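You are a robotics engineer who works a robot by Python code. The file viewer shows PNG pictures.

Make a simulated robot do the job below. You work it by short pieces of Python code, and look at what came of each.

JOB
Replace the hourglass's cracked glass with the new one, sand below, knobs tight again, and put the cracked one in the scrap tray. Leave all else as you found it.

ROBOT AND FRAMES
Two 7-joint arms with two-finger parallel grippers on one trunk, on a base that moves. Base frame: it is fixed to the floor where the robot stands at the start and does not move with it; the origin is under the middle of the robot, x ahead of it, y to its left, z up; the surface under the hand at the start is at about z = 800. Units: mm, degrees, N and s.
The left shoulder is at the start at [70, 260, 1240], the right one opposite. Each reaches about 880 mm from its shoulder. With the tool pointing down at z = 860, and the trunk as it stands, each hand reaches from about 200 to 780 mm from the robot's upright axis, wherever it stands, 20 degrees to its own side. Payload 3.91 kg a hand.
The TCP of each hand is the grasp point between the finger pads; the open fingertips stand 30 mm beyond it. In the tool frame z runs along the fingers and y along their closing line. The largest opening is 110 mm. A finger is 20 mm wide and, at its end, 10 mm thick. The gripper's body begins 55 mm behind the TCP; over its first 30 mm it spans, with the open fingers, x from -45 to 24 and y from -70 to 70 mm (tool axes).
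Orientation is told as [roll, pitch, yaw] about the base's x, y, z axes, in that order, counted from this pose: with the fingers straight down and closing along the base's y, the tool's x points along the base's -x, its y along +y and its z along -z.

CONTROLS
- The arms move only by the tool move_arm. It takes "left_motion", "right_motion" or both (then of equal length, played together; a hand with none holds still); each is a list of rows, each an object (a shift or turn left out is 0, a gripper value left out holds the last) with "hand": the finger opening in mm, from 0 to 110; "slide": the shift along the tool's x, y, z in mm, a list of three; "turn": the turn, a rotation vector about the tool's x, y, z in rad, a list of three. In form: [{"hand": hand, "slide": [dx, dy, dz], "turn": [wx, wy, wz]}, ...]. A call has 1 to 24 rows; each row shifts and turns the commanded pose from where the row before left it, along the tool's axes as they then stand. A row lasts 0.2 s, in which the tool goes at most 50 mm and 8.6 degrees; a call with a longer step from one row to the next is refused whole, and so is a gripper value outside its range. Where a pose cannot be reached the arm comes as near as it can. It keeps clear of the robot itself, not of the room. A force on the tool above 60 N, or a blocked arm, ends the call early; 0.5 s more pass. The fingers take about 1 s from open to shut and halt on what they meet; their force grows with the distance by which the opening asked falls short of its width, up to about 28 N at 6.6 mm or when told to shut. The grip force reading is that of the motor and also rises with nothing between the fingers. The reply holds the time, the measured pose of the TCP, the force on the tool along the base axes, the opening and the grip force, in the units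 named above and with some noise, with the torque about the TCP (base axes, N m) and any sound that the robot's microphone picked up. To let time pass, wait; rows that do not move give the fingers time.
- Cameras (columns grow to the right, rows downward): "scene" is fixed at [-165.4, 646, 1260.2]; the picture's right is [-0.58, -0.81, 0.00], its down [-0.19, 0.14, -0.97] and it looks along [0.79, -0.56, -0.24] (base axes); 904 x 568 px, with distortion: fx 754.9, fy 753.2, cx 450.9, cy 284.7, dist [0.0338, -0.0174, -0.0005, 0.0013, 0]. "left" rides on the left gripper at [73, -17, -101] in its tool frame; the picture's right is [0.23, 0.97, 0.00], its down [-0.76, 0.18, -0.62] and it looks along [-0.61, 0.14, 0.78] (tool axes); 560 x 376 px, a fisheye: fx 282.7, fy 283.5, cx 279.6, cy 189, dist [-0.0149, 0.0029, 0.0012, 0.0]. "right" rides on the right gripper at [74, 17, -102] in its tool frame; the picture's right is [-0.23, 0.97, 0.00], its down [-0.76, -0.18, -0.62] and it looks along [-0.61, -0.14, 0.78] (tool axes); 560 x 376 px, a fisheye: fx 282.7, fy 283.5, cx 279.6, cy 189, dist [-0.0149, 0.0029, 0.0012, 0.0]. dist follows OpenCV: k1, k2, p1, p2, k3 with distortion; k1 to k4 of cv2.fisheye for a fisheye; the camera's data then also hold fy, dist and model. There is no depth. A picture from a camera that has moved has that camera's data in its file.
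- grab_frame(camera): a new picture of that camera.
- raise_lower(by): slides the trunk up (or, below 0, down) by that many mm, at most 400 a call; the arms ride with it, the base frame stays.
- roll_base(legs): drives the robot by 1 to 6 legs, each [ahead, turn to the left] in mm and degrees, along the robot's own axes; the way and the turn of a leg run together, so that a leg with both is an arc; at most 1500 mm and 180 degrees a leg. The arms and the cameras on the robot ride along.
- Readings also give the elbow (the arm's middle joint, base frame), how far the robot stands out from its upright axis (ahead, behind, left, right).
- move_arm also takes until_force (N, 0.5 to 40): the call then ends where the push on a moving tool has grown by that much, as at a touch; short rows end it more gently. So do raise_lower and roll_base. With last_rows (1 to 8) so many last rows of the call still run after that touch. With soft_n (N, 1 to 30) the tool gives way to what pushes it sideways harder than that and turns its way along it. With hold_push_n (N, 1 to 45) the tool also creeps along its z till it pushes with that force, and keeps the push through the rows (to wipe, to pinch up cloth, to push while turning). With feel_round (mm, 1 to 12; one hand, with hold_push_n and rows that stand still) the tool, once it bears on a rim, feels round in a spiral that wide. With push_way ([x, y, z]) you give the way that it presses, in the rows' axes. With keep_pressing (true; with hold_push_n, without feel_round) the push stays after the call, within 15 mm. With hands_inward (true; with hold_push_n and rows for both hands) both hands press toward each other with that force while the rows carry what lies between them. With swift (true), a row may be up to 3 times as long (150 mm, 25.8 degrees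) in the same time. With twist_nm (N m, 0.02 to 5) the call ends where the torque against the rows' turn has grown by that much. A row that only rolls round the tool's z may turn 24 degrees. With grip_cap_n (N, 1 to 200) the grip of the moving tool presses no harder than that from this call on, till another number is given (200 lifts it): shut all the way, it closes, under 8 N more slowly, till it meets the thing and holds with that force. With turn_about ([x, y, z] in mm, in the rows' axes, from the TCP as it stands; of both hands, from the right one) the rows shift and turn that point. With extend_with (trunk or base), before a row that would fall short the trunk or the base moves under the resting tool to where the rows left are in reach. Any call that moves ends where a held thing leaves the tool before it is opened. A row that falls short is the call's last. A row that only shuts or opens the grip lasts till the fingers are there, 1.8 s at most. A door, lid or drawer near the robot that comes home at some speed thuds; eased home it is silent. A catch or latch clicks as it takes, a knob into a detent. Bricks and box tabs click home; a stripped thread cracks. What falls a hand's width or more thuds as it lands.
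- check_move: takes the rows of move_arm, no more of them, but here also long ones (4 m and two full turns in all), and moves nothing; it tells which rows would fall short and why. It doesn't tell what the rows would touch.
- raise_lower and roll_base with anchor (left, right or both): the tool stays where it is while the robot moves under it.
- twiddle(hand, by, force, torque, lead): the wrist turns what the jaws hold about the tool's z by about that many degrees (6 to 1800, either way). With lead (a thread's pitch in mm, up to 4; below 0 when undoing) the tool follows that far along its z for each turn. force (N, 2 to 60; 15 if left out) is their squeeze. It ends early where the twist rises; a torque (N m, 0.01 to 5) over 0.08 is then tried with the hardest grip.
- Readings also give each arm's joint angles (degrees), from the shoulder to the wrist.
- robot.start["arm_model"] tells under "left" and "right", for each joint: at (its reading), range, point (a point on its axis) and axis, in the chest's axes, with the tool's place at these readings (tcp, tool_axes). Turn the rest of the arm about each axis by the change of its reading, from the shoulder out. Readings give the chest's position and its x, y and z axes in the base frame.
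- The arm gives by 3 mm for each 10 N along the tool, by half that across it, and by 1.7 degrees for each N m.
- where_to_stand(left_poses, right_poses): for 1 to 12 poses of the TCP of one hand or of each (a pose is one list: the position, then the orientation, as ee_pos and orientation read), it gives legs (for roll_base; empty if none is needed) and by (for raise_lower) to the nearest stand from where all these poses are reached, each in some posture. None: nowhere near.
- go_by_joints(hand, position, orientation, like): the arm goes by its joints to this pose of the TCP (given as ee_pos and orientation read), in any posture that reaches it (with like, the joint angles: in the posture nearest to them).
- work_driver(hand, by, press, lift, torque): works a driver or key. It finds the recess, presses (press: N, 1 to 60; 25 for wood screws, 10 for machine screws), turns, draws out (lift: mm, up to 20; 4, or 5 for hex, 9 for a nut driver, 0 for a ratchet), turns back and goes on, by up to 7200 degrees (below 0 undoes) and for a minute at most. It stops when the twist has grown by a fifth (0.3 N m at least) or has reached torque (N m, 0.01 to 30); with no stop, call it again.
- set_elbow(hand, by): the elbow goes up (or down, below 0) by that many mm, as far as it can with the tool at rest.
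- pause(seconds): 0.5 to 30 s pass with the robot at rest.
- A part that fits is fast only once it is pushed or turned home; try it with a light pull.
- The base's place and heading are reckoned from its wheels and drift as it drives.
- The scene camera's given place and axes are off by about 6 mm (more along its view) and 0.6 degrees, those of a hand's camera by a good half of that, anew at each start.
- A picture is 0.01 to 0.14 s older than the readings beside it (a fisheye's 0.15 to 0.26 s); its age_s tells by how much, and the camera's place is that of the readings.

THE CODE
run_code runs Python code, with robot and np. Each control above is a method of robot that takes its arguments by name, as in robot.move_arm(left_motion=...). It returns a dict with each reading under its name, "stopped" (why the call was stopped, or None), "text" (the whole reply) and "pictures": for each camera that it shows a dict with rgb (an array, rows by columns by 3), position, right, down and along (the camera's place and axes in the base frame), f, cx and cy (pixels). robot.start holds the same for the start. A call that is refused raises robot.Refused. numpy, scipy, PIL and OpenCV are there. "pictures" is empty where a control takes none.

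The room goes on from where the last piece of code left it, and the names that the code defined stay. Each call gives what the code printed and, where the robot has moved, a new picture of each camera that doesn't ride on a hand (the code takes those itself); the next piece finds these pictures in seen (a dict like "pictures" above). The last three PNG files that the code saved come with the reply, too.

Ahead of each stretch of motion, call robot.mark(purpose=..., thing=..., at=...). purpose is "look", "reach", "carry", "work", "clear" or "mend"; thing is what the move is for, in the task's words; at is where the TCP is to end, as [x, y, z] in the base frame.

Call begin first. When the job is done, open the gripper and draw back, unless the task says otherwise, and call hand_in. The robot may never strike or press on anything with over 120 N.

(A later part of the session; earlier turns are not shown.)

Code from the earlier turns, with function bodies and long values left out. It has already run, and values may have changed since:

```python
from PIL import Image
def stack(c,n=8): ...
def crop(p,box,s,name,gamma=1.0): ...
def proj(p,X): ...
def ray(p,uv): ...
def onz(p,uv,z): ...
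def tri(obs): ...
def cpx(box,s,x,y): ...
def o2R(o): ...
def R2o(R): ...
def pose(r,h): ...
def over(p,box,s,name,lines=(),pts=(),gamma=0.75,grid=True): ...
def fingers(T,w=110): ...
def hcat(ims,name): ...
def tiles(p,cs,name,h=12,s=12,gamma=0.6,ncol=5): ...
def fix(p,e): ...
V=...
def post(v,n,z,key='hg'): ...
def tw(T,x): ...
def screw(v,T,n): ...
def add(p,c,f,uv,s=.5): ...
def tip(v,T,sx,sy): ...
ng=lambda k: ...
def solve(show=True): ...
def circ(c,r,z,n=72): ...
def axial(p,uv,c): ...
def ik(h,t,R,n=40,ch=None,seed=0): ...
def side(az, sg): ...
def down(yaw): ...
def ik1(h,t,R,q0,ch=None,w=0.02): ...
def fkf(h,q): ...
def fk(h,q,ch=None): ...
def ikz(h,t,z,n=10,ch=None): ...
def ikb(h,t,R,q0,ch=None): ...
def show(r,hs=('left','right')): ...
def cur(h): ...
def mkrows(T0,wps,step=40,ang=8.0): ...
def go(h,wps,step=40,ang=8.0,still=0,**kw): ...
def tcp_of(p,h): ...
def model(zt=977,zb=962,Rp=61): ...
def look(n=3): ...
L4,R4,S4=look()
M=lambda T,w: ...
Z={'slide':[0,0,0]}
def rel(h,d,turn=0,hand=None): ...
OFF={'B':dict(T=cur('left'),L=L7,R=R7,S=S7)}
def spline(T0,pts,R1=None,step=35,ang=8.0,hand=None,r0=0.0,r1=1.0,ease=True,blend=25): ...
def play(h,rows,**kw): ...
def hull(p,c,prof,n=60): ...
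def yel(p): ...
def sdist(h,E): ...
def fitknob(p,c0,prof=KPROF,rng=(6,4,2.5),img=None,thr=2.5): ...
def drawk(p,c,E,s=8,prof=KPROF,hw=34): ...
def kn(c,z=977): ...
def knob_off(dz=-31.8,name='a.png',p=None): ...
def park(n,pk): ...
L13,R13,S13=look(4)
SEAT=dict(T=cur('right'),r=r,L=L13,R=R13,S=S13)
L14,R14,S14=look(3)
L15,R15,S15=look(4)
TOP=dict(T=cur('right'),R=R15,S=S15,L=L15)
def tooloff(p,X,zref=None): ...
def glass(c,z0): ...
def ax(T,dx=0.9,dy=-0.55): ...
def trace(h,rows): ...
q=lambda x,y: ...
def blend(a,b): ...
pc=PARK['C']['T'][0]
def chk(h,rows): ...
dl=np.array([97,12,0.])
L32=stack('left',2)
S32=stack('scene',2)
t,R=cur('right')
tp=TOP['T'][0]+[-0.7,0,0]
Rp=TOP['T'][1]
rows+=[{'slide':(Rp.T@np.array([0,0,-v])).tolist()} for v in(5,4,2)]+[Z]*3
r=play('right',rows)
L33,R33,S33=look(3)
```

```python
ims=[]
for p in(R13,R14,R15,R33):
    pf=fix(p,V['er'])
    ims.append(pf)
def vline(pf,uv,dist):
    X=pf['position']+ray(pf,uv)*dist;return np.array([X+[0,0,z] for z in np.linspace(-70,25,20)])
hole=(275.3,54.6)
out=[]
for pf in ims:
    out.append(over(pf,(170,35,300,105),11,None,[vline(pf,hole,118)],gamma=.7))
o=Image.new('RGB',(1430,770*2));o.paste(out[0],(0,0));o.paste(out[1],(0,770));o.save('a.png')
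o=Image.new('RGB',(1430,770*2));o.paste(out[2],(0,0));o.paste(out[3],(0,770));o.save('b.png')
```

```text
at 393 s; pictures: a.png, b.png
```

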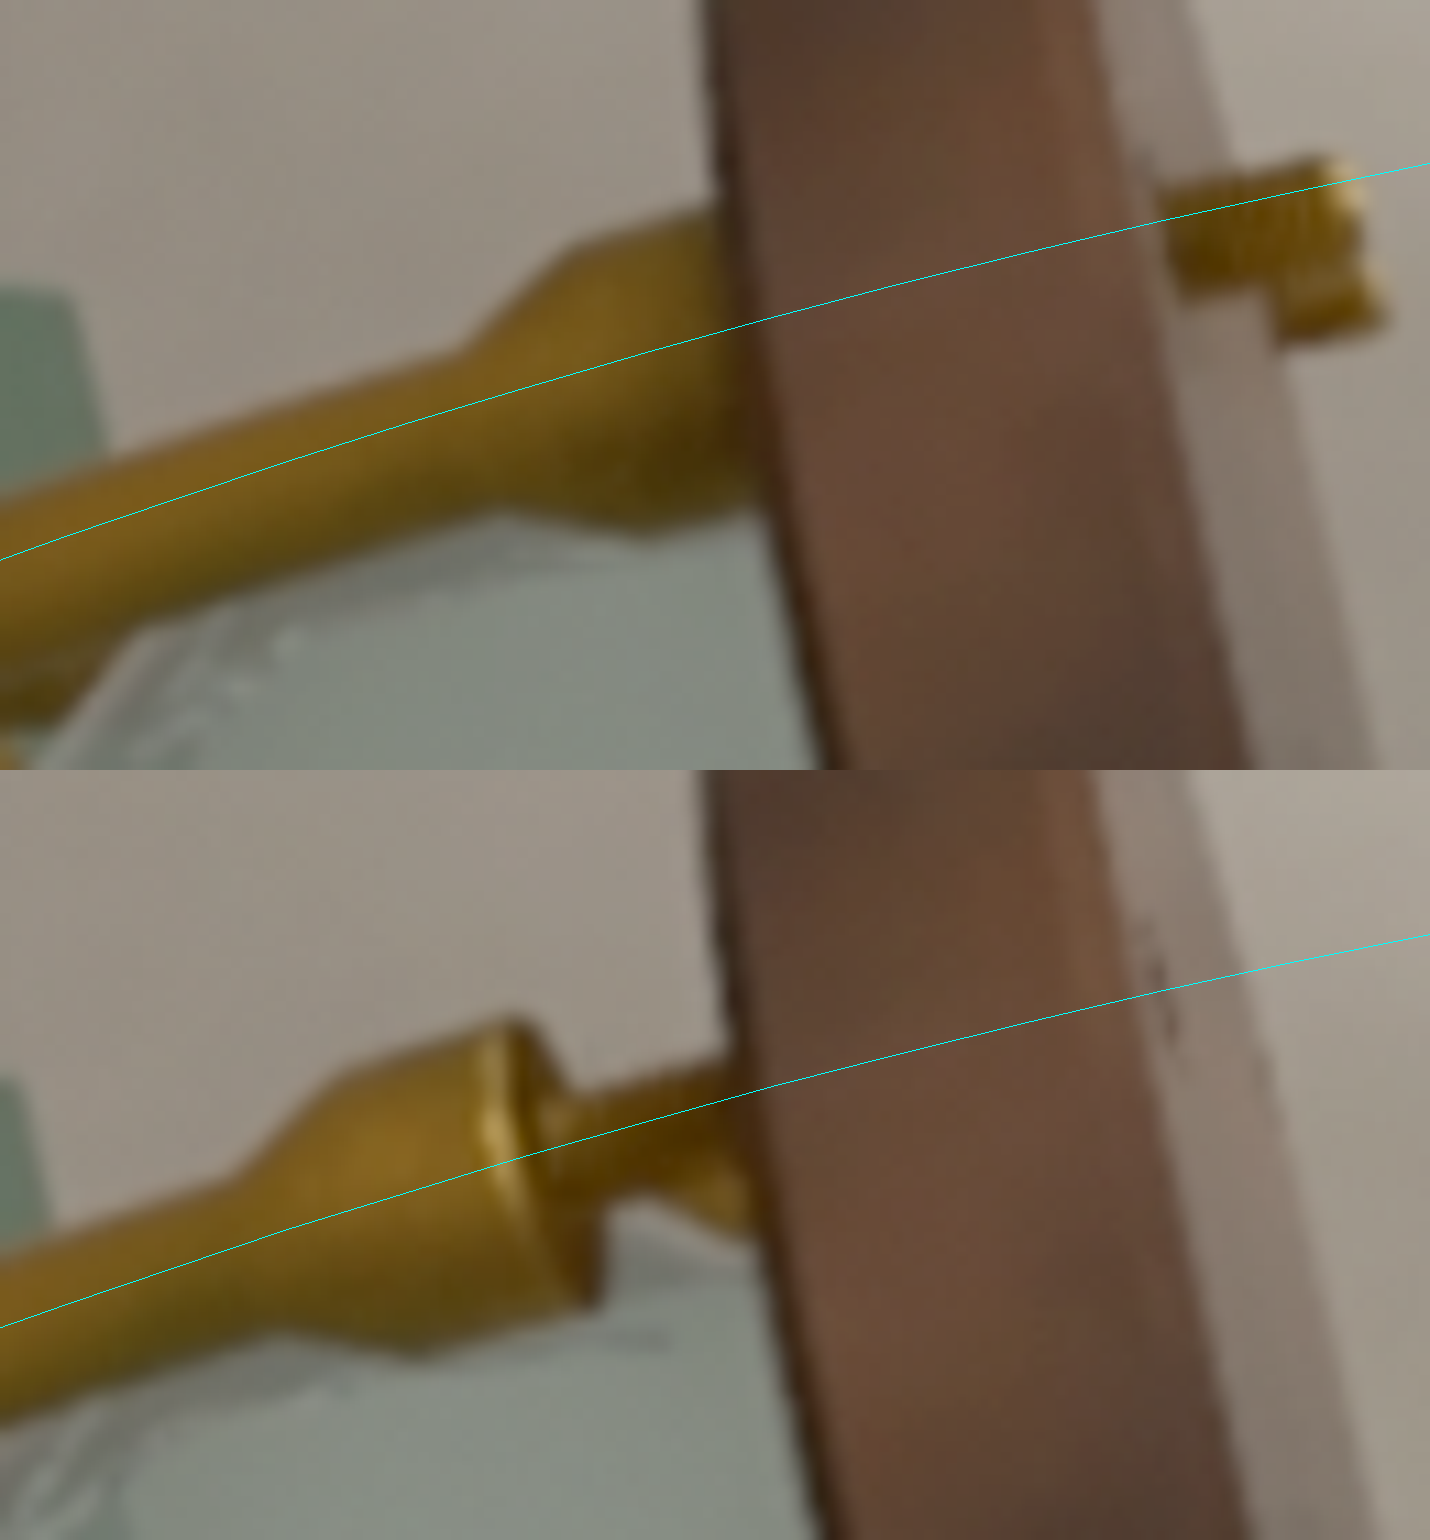

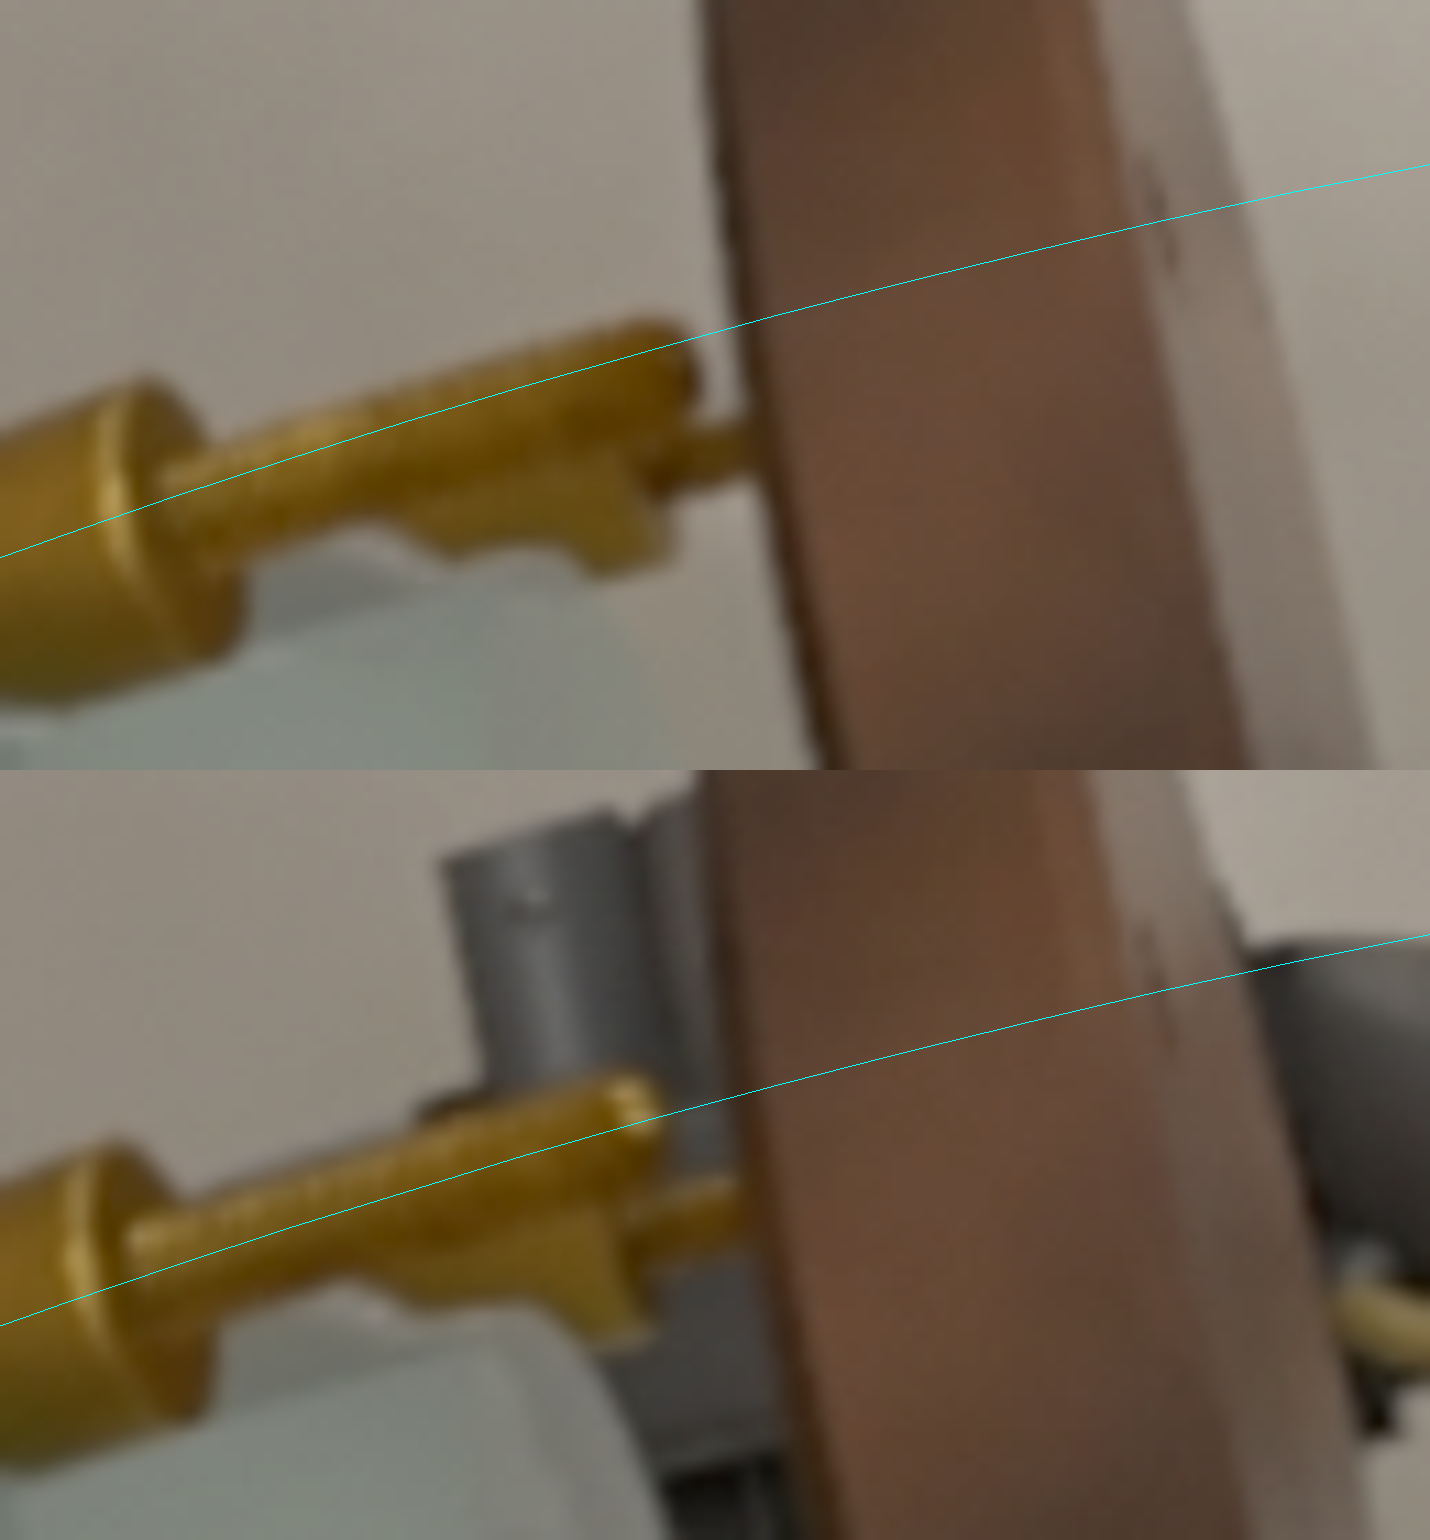

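```python
t,R=cur('right');Rs=o2R([89.8,0,23.2])
a=t+[0.1,-0.9,-1.5]
rows=mkrows((t,R),[(a,Rs,None,3),(a+[0,0,-9],Rs,None,1.5),(a+[0,0,-21],Rs,None,3)])
r=show(robot.move_arm(right_motion=rows+[Z]*2,until_force=4),['right'])
L34,R34,S34=look(2)
over(blend(R34,R14),(20,0,400,260),3.5,'a.png')
over(S34,(390,280,560,530),4.5,'b.png')
```

```text
t 395.5 stopped None
  right [527.7, 117.9, 975.2] [89.9, 0.1, 23.2] F [1.2, 1.0, -0.8] T [-0.03, -0.05, -0.07] w 15.4 g 27.8 q [63, 3, -73, 51, -50, 55, 118]
  * right joints allow a turn about the tool's z of: [90.0, -360.0]
at 396 s; pictures: scene, a.png, b.png
```

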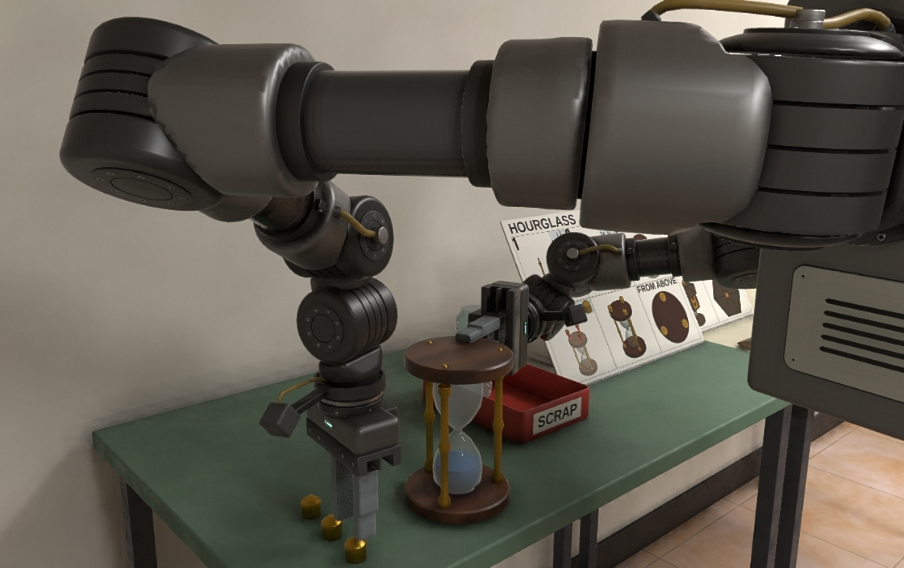

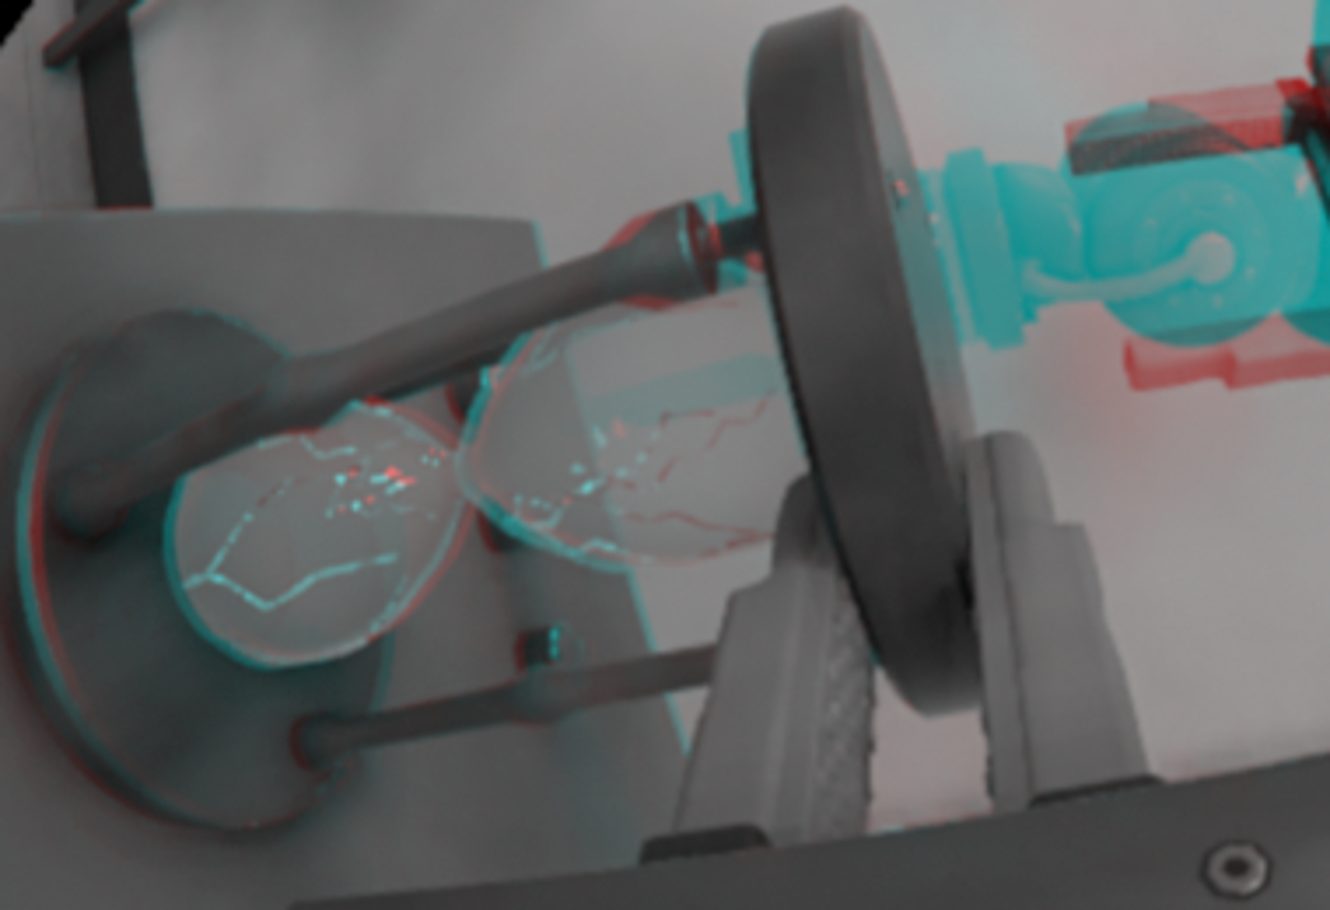

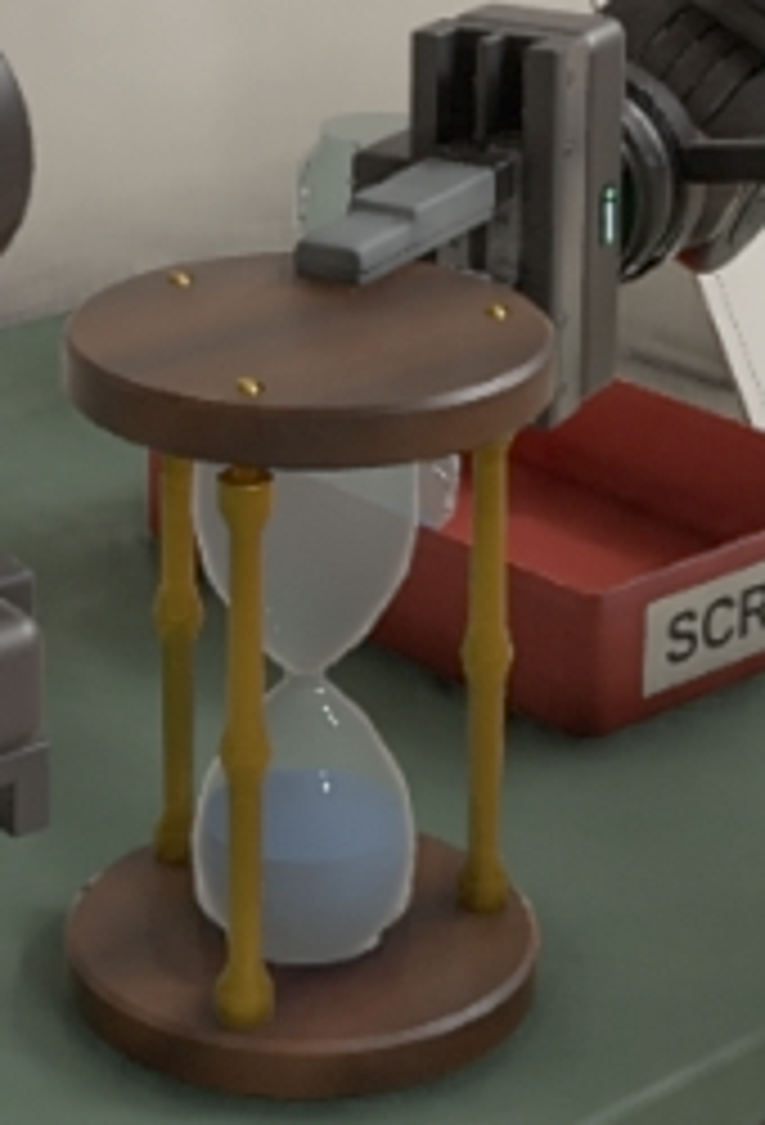

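```python
r=show(robot.move_arm(right_motion=[rel('right',[0.1,0.1,-1.5])]*2+[rel('right',[0,0,-0.9])]*9+[Z]*2,until_force=5),['right'])
L35,R35,S35=look(3)
over(blend(R35,R13),(20,0,400,260),3.5,'a.png')
hcat([over(S35,(390,320,530,535),5,None),over(blend(S35,S13),(390,320,530,535),5,None)],'b.png')
```

```text
t 398.2 stopped stopped in row 11 (right hand): the force on the tool changed by as much as was asked; the commanded pose now lies on the row's line, as far along as the tool got
  right [527.7, 116.8, 967.2] [90.0, 0.1, 23.2] F [0.8, 0.2, 0.9] T [0.02, 0.07, 0.0] w 15.4 g 28.3 q [63, 3, -74, 49, -50, 57, 117]
  * right joints allow a turn about the tool's z of: [90.0, -360.0]
  * stopped in row 11 (right hand): the force on the tool changed by as much as was asked; the commanded pose now lies on the row's line, as far along as the tool got
at 398 s; pictures: scene, a.png, b.png
```

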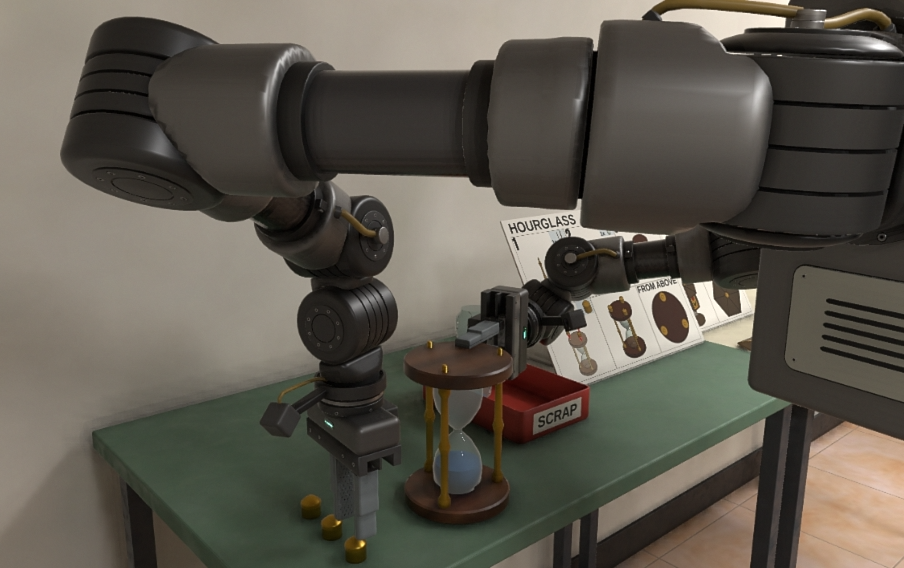

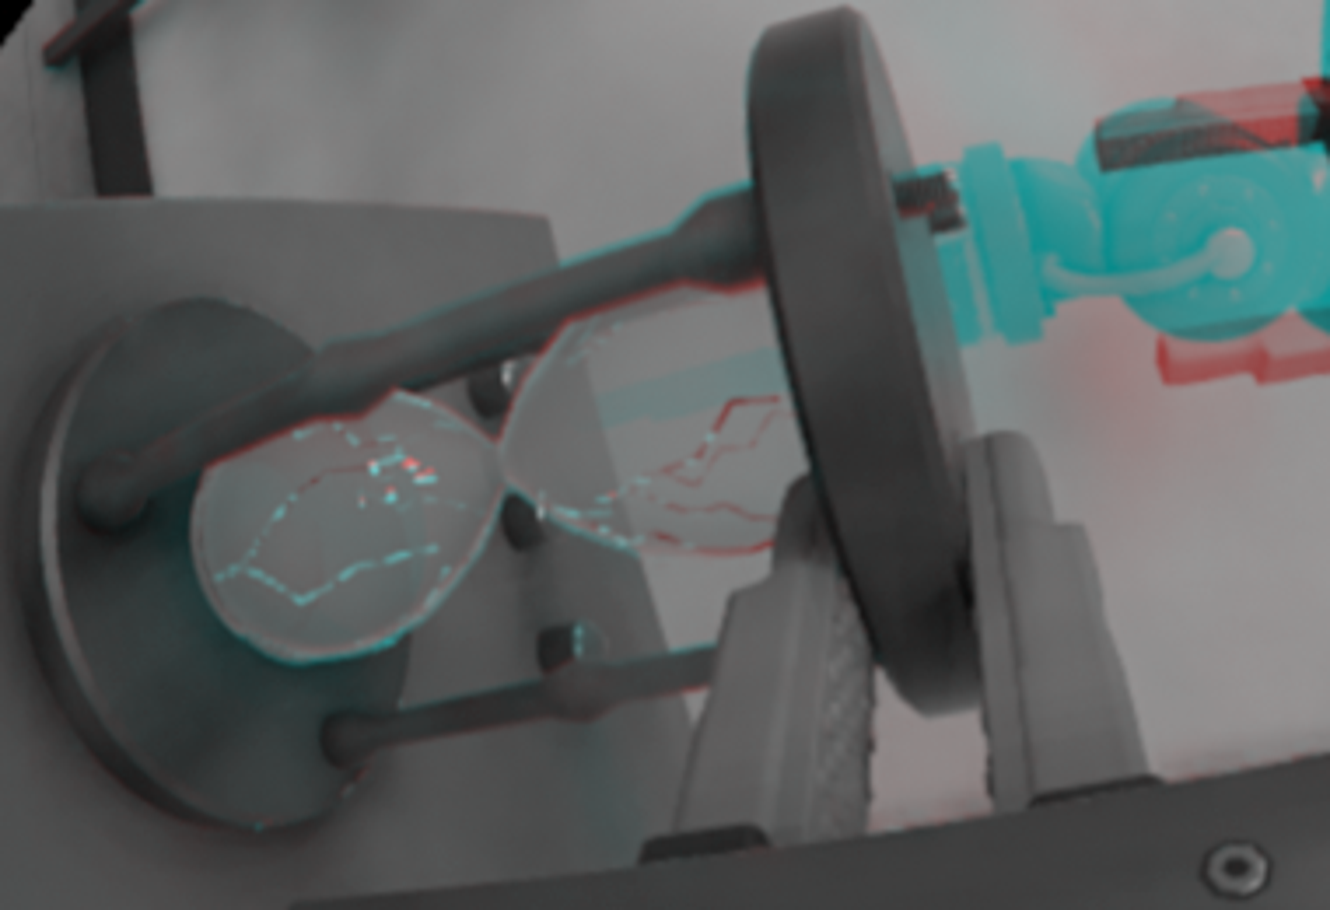

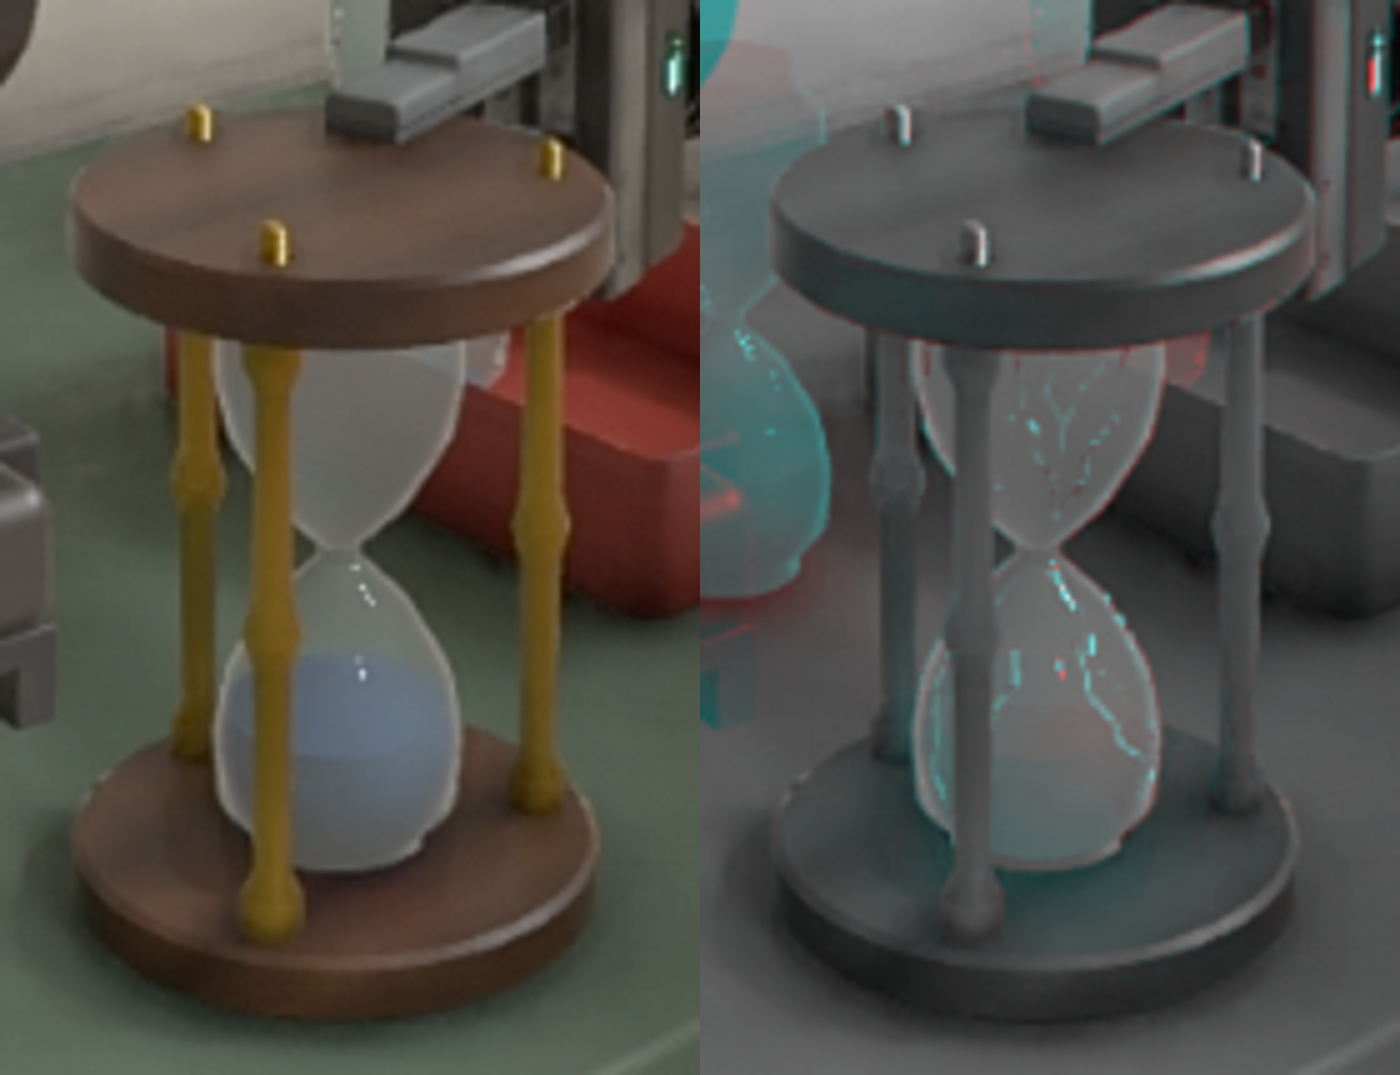

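```python
def pick_down(n):
    t,R=cur('left');zg=833.2
    d,p=knob_off(-31.8-(t[2]-zg))
    tg=t+d;tg[2]=zg
    robot.mark(purpose='reach',thing='knob',at=tg.tolist())
    r=play('left',spline((t,R),[tg+[0,0,min(20,(t[2]-zg)*.6)],tg],down(-90),step=10,hand=31,blend=4,r1=.5)+[Z]*3)
    d,p=knob_off(-31.8-(cur('left')[0][2]-zg),name='b.png')
    return d
d=pick_down('C')
```

```text
knob [455.2 323.8 801. ] tool [-0.85, 1.69, 56.31] shift [2.24, -1.75, 0.01] -0.35 60
t 399.8 stopped None
  left [456.3, 324.9, 832.5] [0.0, -0.2, -90.1] F [0.0, 0.0, 0.0] T [0.0, 0.01, 0.0] w 30.9 g 0.3 q [90, 44, -122, 108, -59, -9, 62]
  right [527.3, 116.5, 967.2] [90.0, 0.1, 23.2] F [1.2, 0.7, 0.8] T [0.15, 0.06, -0.06] w 15.4 g 28.1 q [63, 3, -74, 49, -50, 56, 117]
  * left joints allow a turn about the tool's z of: [240.0, -110.0]
knob [453.5 324.6 801.7] tool [1.8, -1.29, 21.09] shift [-0.73, 0.9, -0.0] -0.92 59
at 400 s; pictures: scene, a.png, b.png
```

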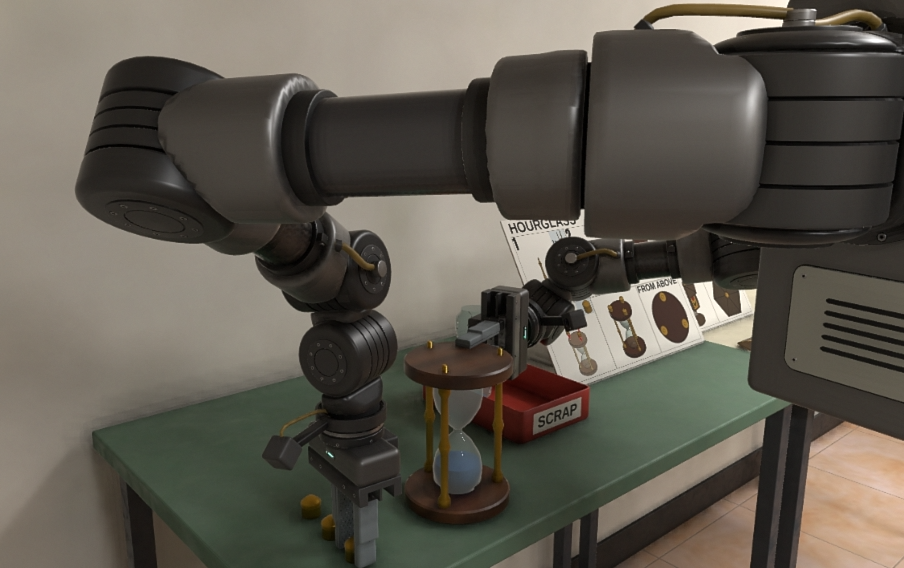

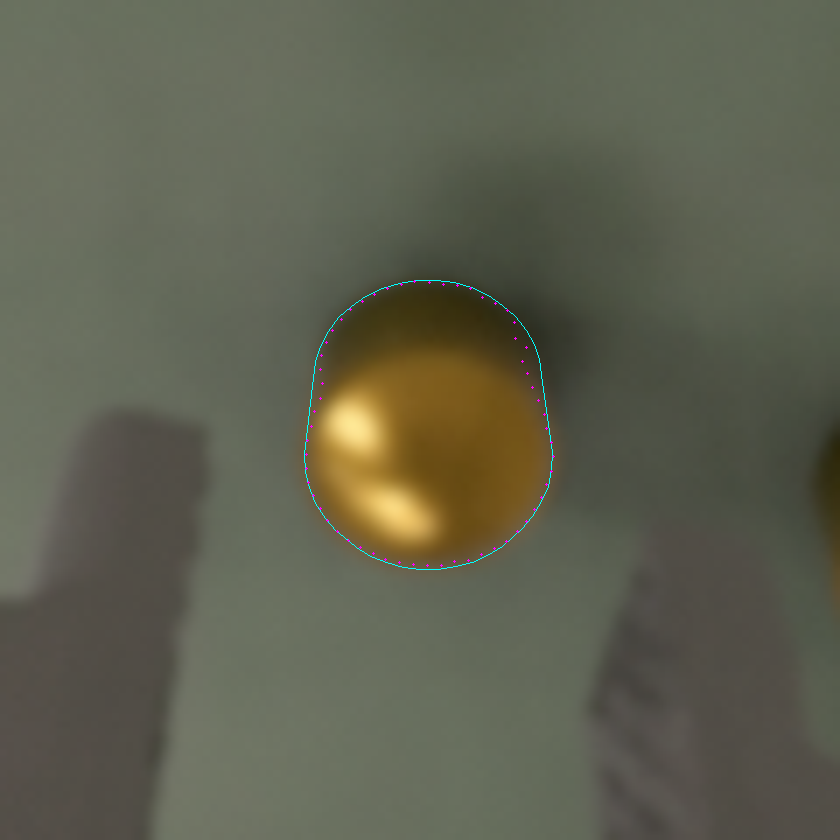

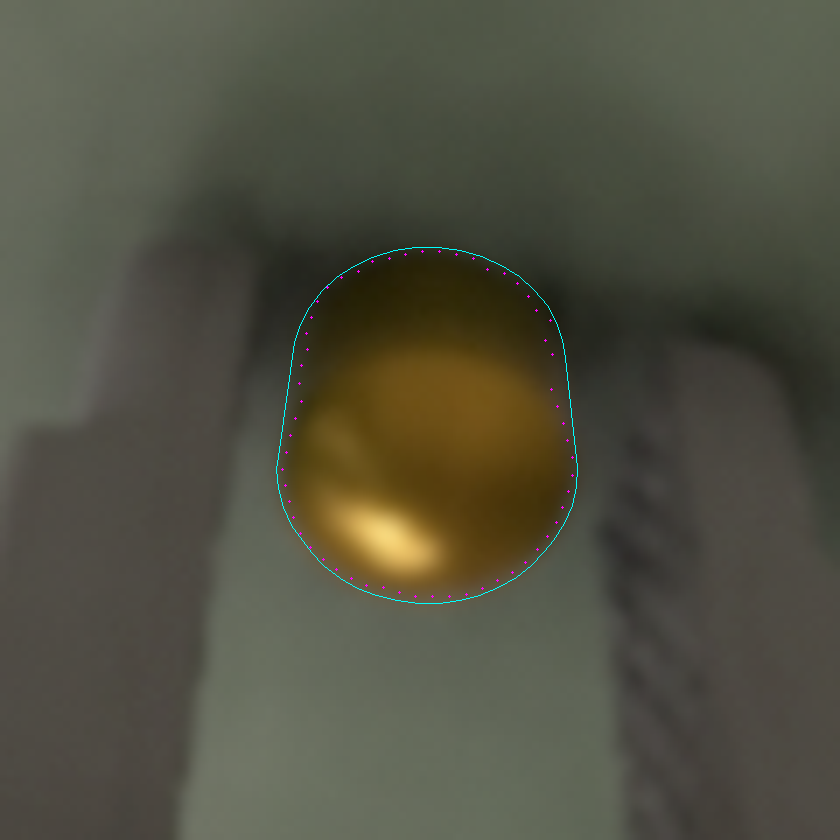

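```python
def grip_carry(n,d,hover=6.0):
    r=show(robot.move_arm(left_motion=[rel('left',d*0.7+[0,0,0.4],0,27),Z,{'hand':0},Z],grip_cap_n=200),['left'])
    if not 19<r['left_width']<23: return
    t,R=cur('left');to,Ro=OFF[n]['T'];yaw=R2o(Ro)[2];xy=(to[:2]+Ro[:2,2]*28)
    robot.mark(purpose='carry',thing='knob',at=[xy[0],xy[1],1011])
    rows=spline((t,R),[[t[0],t[1],1058],[xy[0],xy[1],1058],[xy[0],xy[1],to[2]+hover]],down(yaw),step=42,r0=.4,r1=.92,blend=[50,22])
    trace('left',rows)
    r=play('left',rows+[Z]*3)
    return r
r=grip_carry('C',d)
L36,R36,S36=look(3)
d,_=knob_off(p=L36,name='x.png')
n='C'
over(blend(L36,OFF[n]['L']),(140,0,420,260),3.5,'a.png')
hcat([over(S36,(400,300,470,365),11,None),over(blend(S36,OFF[n]['S']),(400,300,470,365),11,None)],'b.png')
hcat([over(R36,(300,110,420,220),6,None),over(blend(R36,OFF[n]['R']),(300,110,420,220),6,None)],'c.png')
print(OFF[n]['T'][0],R2o(OFF[n]['T'][1]))
```

```text
t 401.1 stopped None
  left [456.2, 324.1, 834.2] [0.0, -0.2, -90.1] F [1.4, 0.1, 1.3] T [-0.05, -0.06, -0.02] w 21.1 g 27.4 q [90, 44, -122, 108, -60, -9, 62]
  * left joints allow a turn about the tool's z of: [240.0, -110.0]
[456, 324, 843] -90; [456, 324, 855] -90; [456, 324, 870] -90; [456, 324, 887] -90; [456, 324, 908] -90; [456, 324, 930] -90; [456, 324, 955] -90; [456, 324, 981] -90; [456, 324, 1008] -82; [459, 320, 1035] -75; [468, 303, 1053] -67; [481, 280, 1058] -59; [494, 258, 1058] -52; [507, 236, 1058] -44; [518, 217, 1058] -36; [528, 199, 1058] -28; [537, 184, 1055] -21; [541, 177, 1044] -13; [541, 176, 1032] -10; [541, 176, 1023] -10; 20
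t 405.8 stopped None
  left [539.0, 175.6, 1021.6] [0.4, 0.2, -9.9] F [-0.2, 0.0, -1.3] T [-0.02, 0.01, 0.01] w 21.1 g 28.4 q [110, 21, -114, 98, -71, 16, 156]
  right [527.3, 116.4, 967.2] [90.0, 0.1, 23.2] F [-0.1, 0.9, 0.3] T [0.06, 0.02, -0.05] w 15.4 g 27.8 q [63, 3, -74, 49, -50, 56, 117]
  * left joints allow a turn about the tool's z of: [340.0, -20.0]
knob [539.7 175.5 990.2] tool [0.83, -0.43, 21.8] shift [0.09, 0.11, 0.0] -0.96 50
[ 541.9  175.8 1017.1] [ 0.2  1.2 -9.9]
at 406 s; pictures: scene, a.png, b.png, c.png
```

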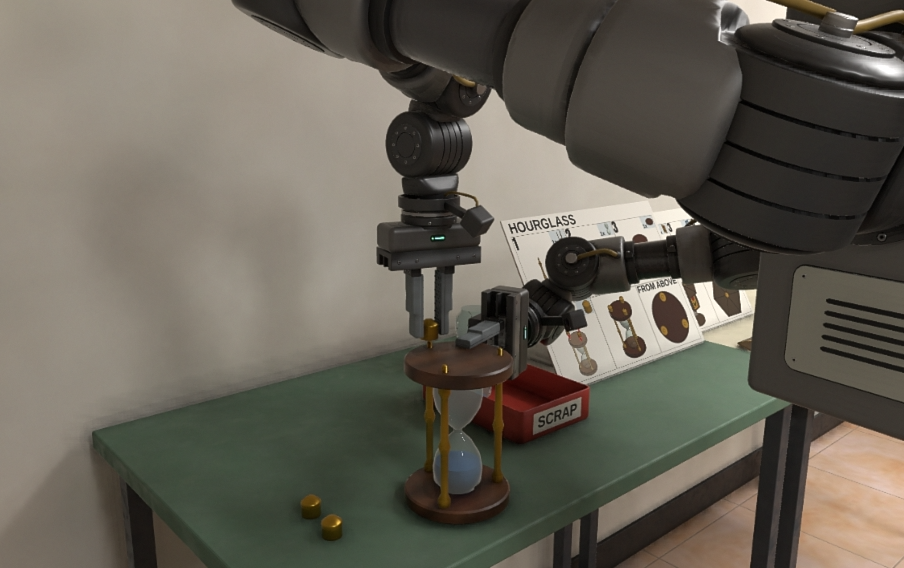

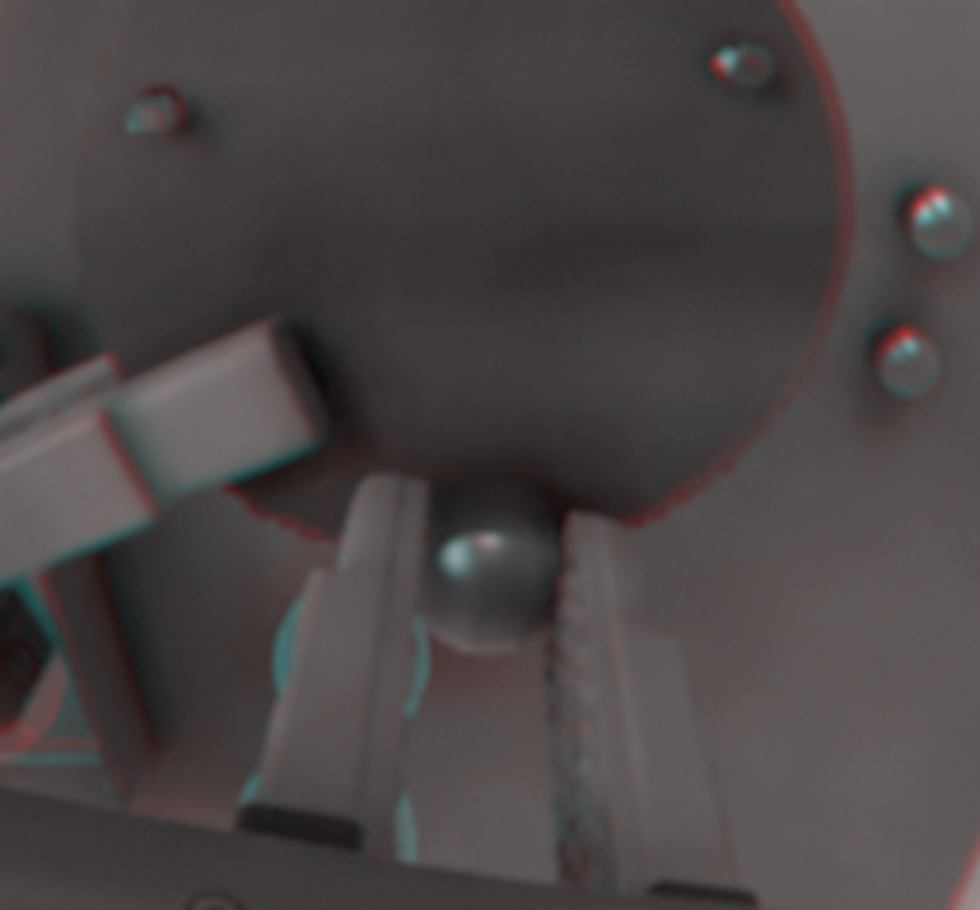

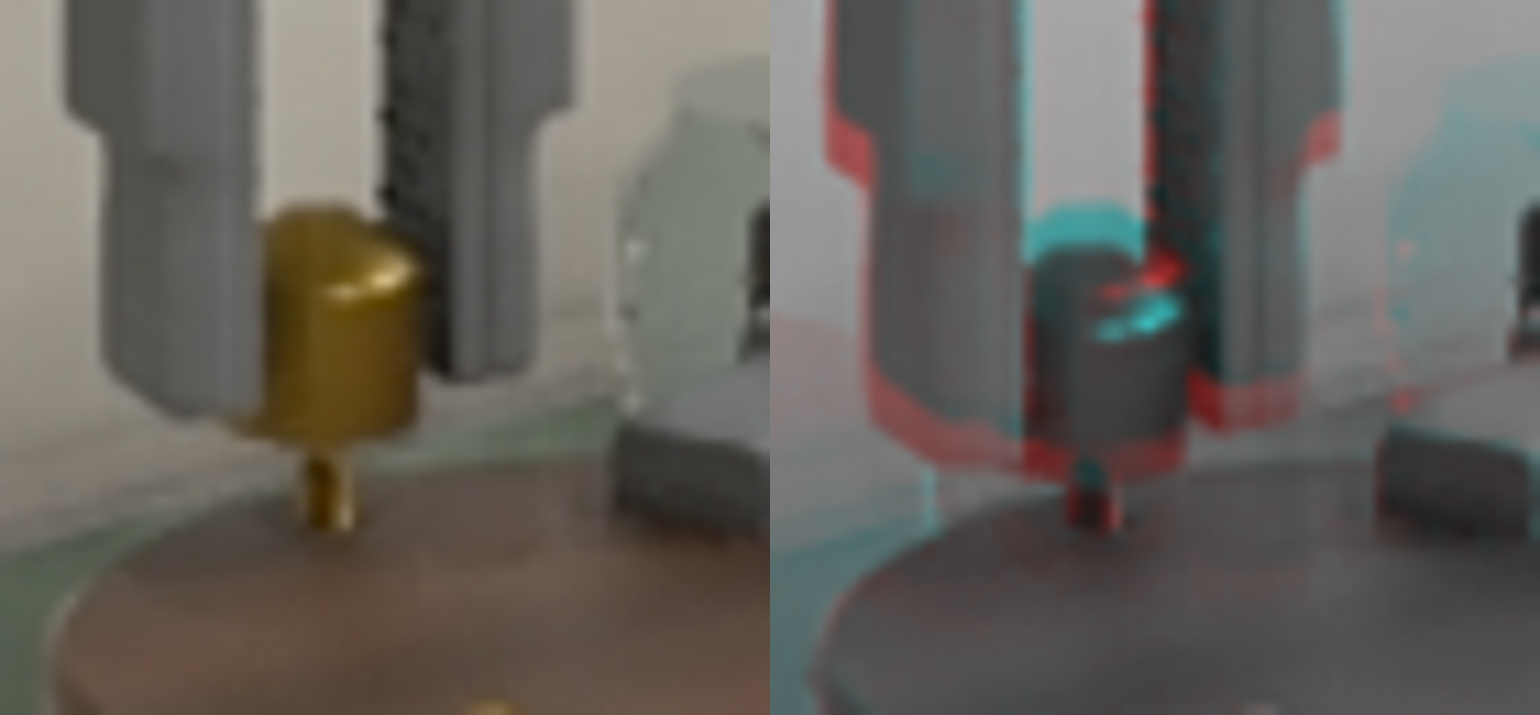

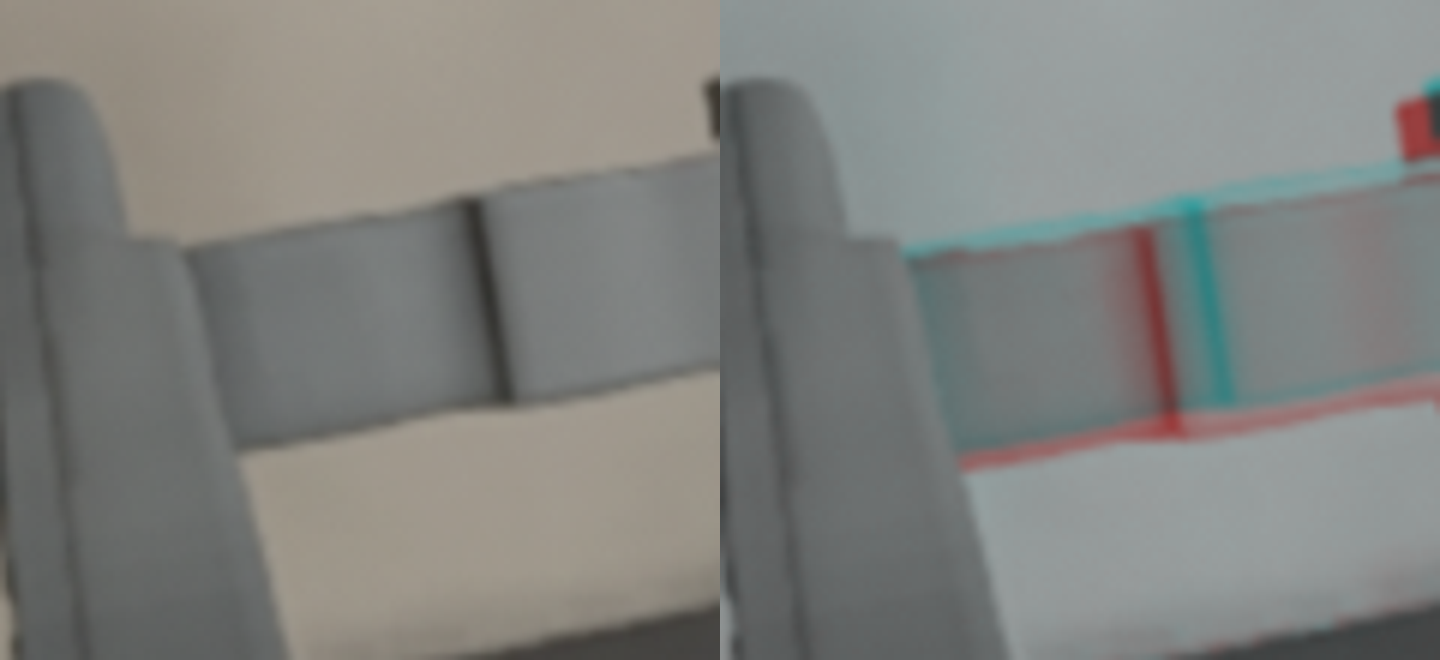

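```python
r=show(robot.move_arm(left_motion=[rel('left',[0.2,-0.4,-1.2])]+[{'slide':[0,0,1.2]}]*11,until_force=3.0))
L37,R37,S37=look(2)
hcat([over(S37,(400,300,470,365),11,None),over(blend(S37,S4),(400,300,470,365),11,None)],'b.png')
d,_=knob_off(p=L37)
```

```text
t 408.3 stopped stopped in row 10 (left hand): the force on the tool changed by as much as was asked; the commanded pose now lies on the row's line, as far along as the tool got
  left [541.0, 174.5, 1013.5] [0.4, 0.2, -9.9] F [-0.7, -0.1, 0.3] T [0.0, 0.02, -0.01] w 21.1 g 27.9 q [109, 21, -114, 98, -71, 16, 156]
  right [527.7, 116.5, 967.2] [90.0, 0.0, 23.3] F [-0.2, 0.3, -0.5] T [0.02, 0.0, -0.01] w 15.4 g 27.5 q [63, 3, -74, 49, -50, 56, 117]
  * left joints allow a turn about the tool's z of: [340.0, -20.0]
  * stopped in row 10 (left hand): the force on the tool changed by as much as was asked; the commanded pose now lies on the row's line, as far along as the tool got
knob [539.8 173.  981.8] tool [0.66, -0.45, 21.8] shift [0.25, 0.06, -0.0] -1.05 45
at 408 s; pictures: scene, b.png, a.png
```

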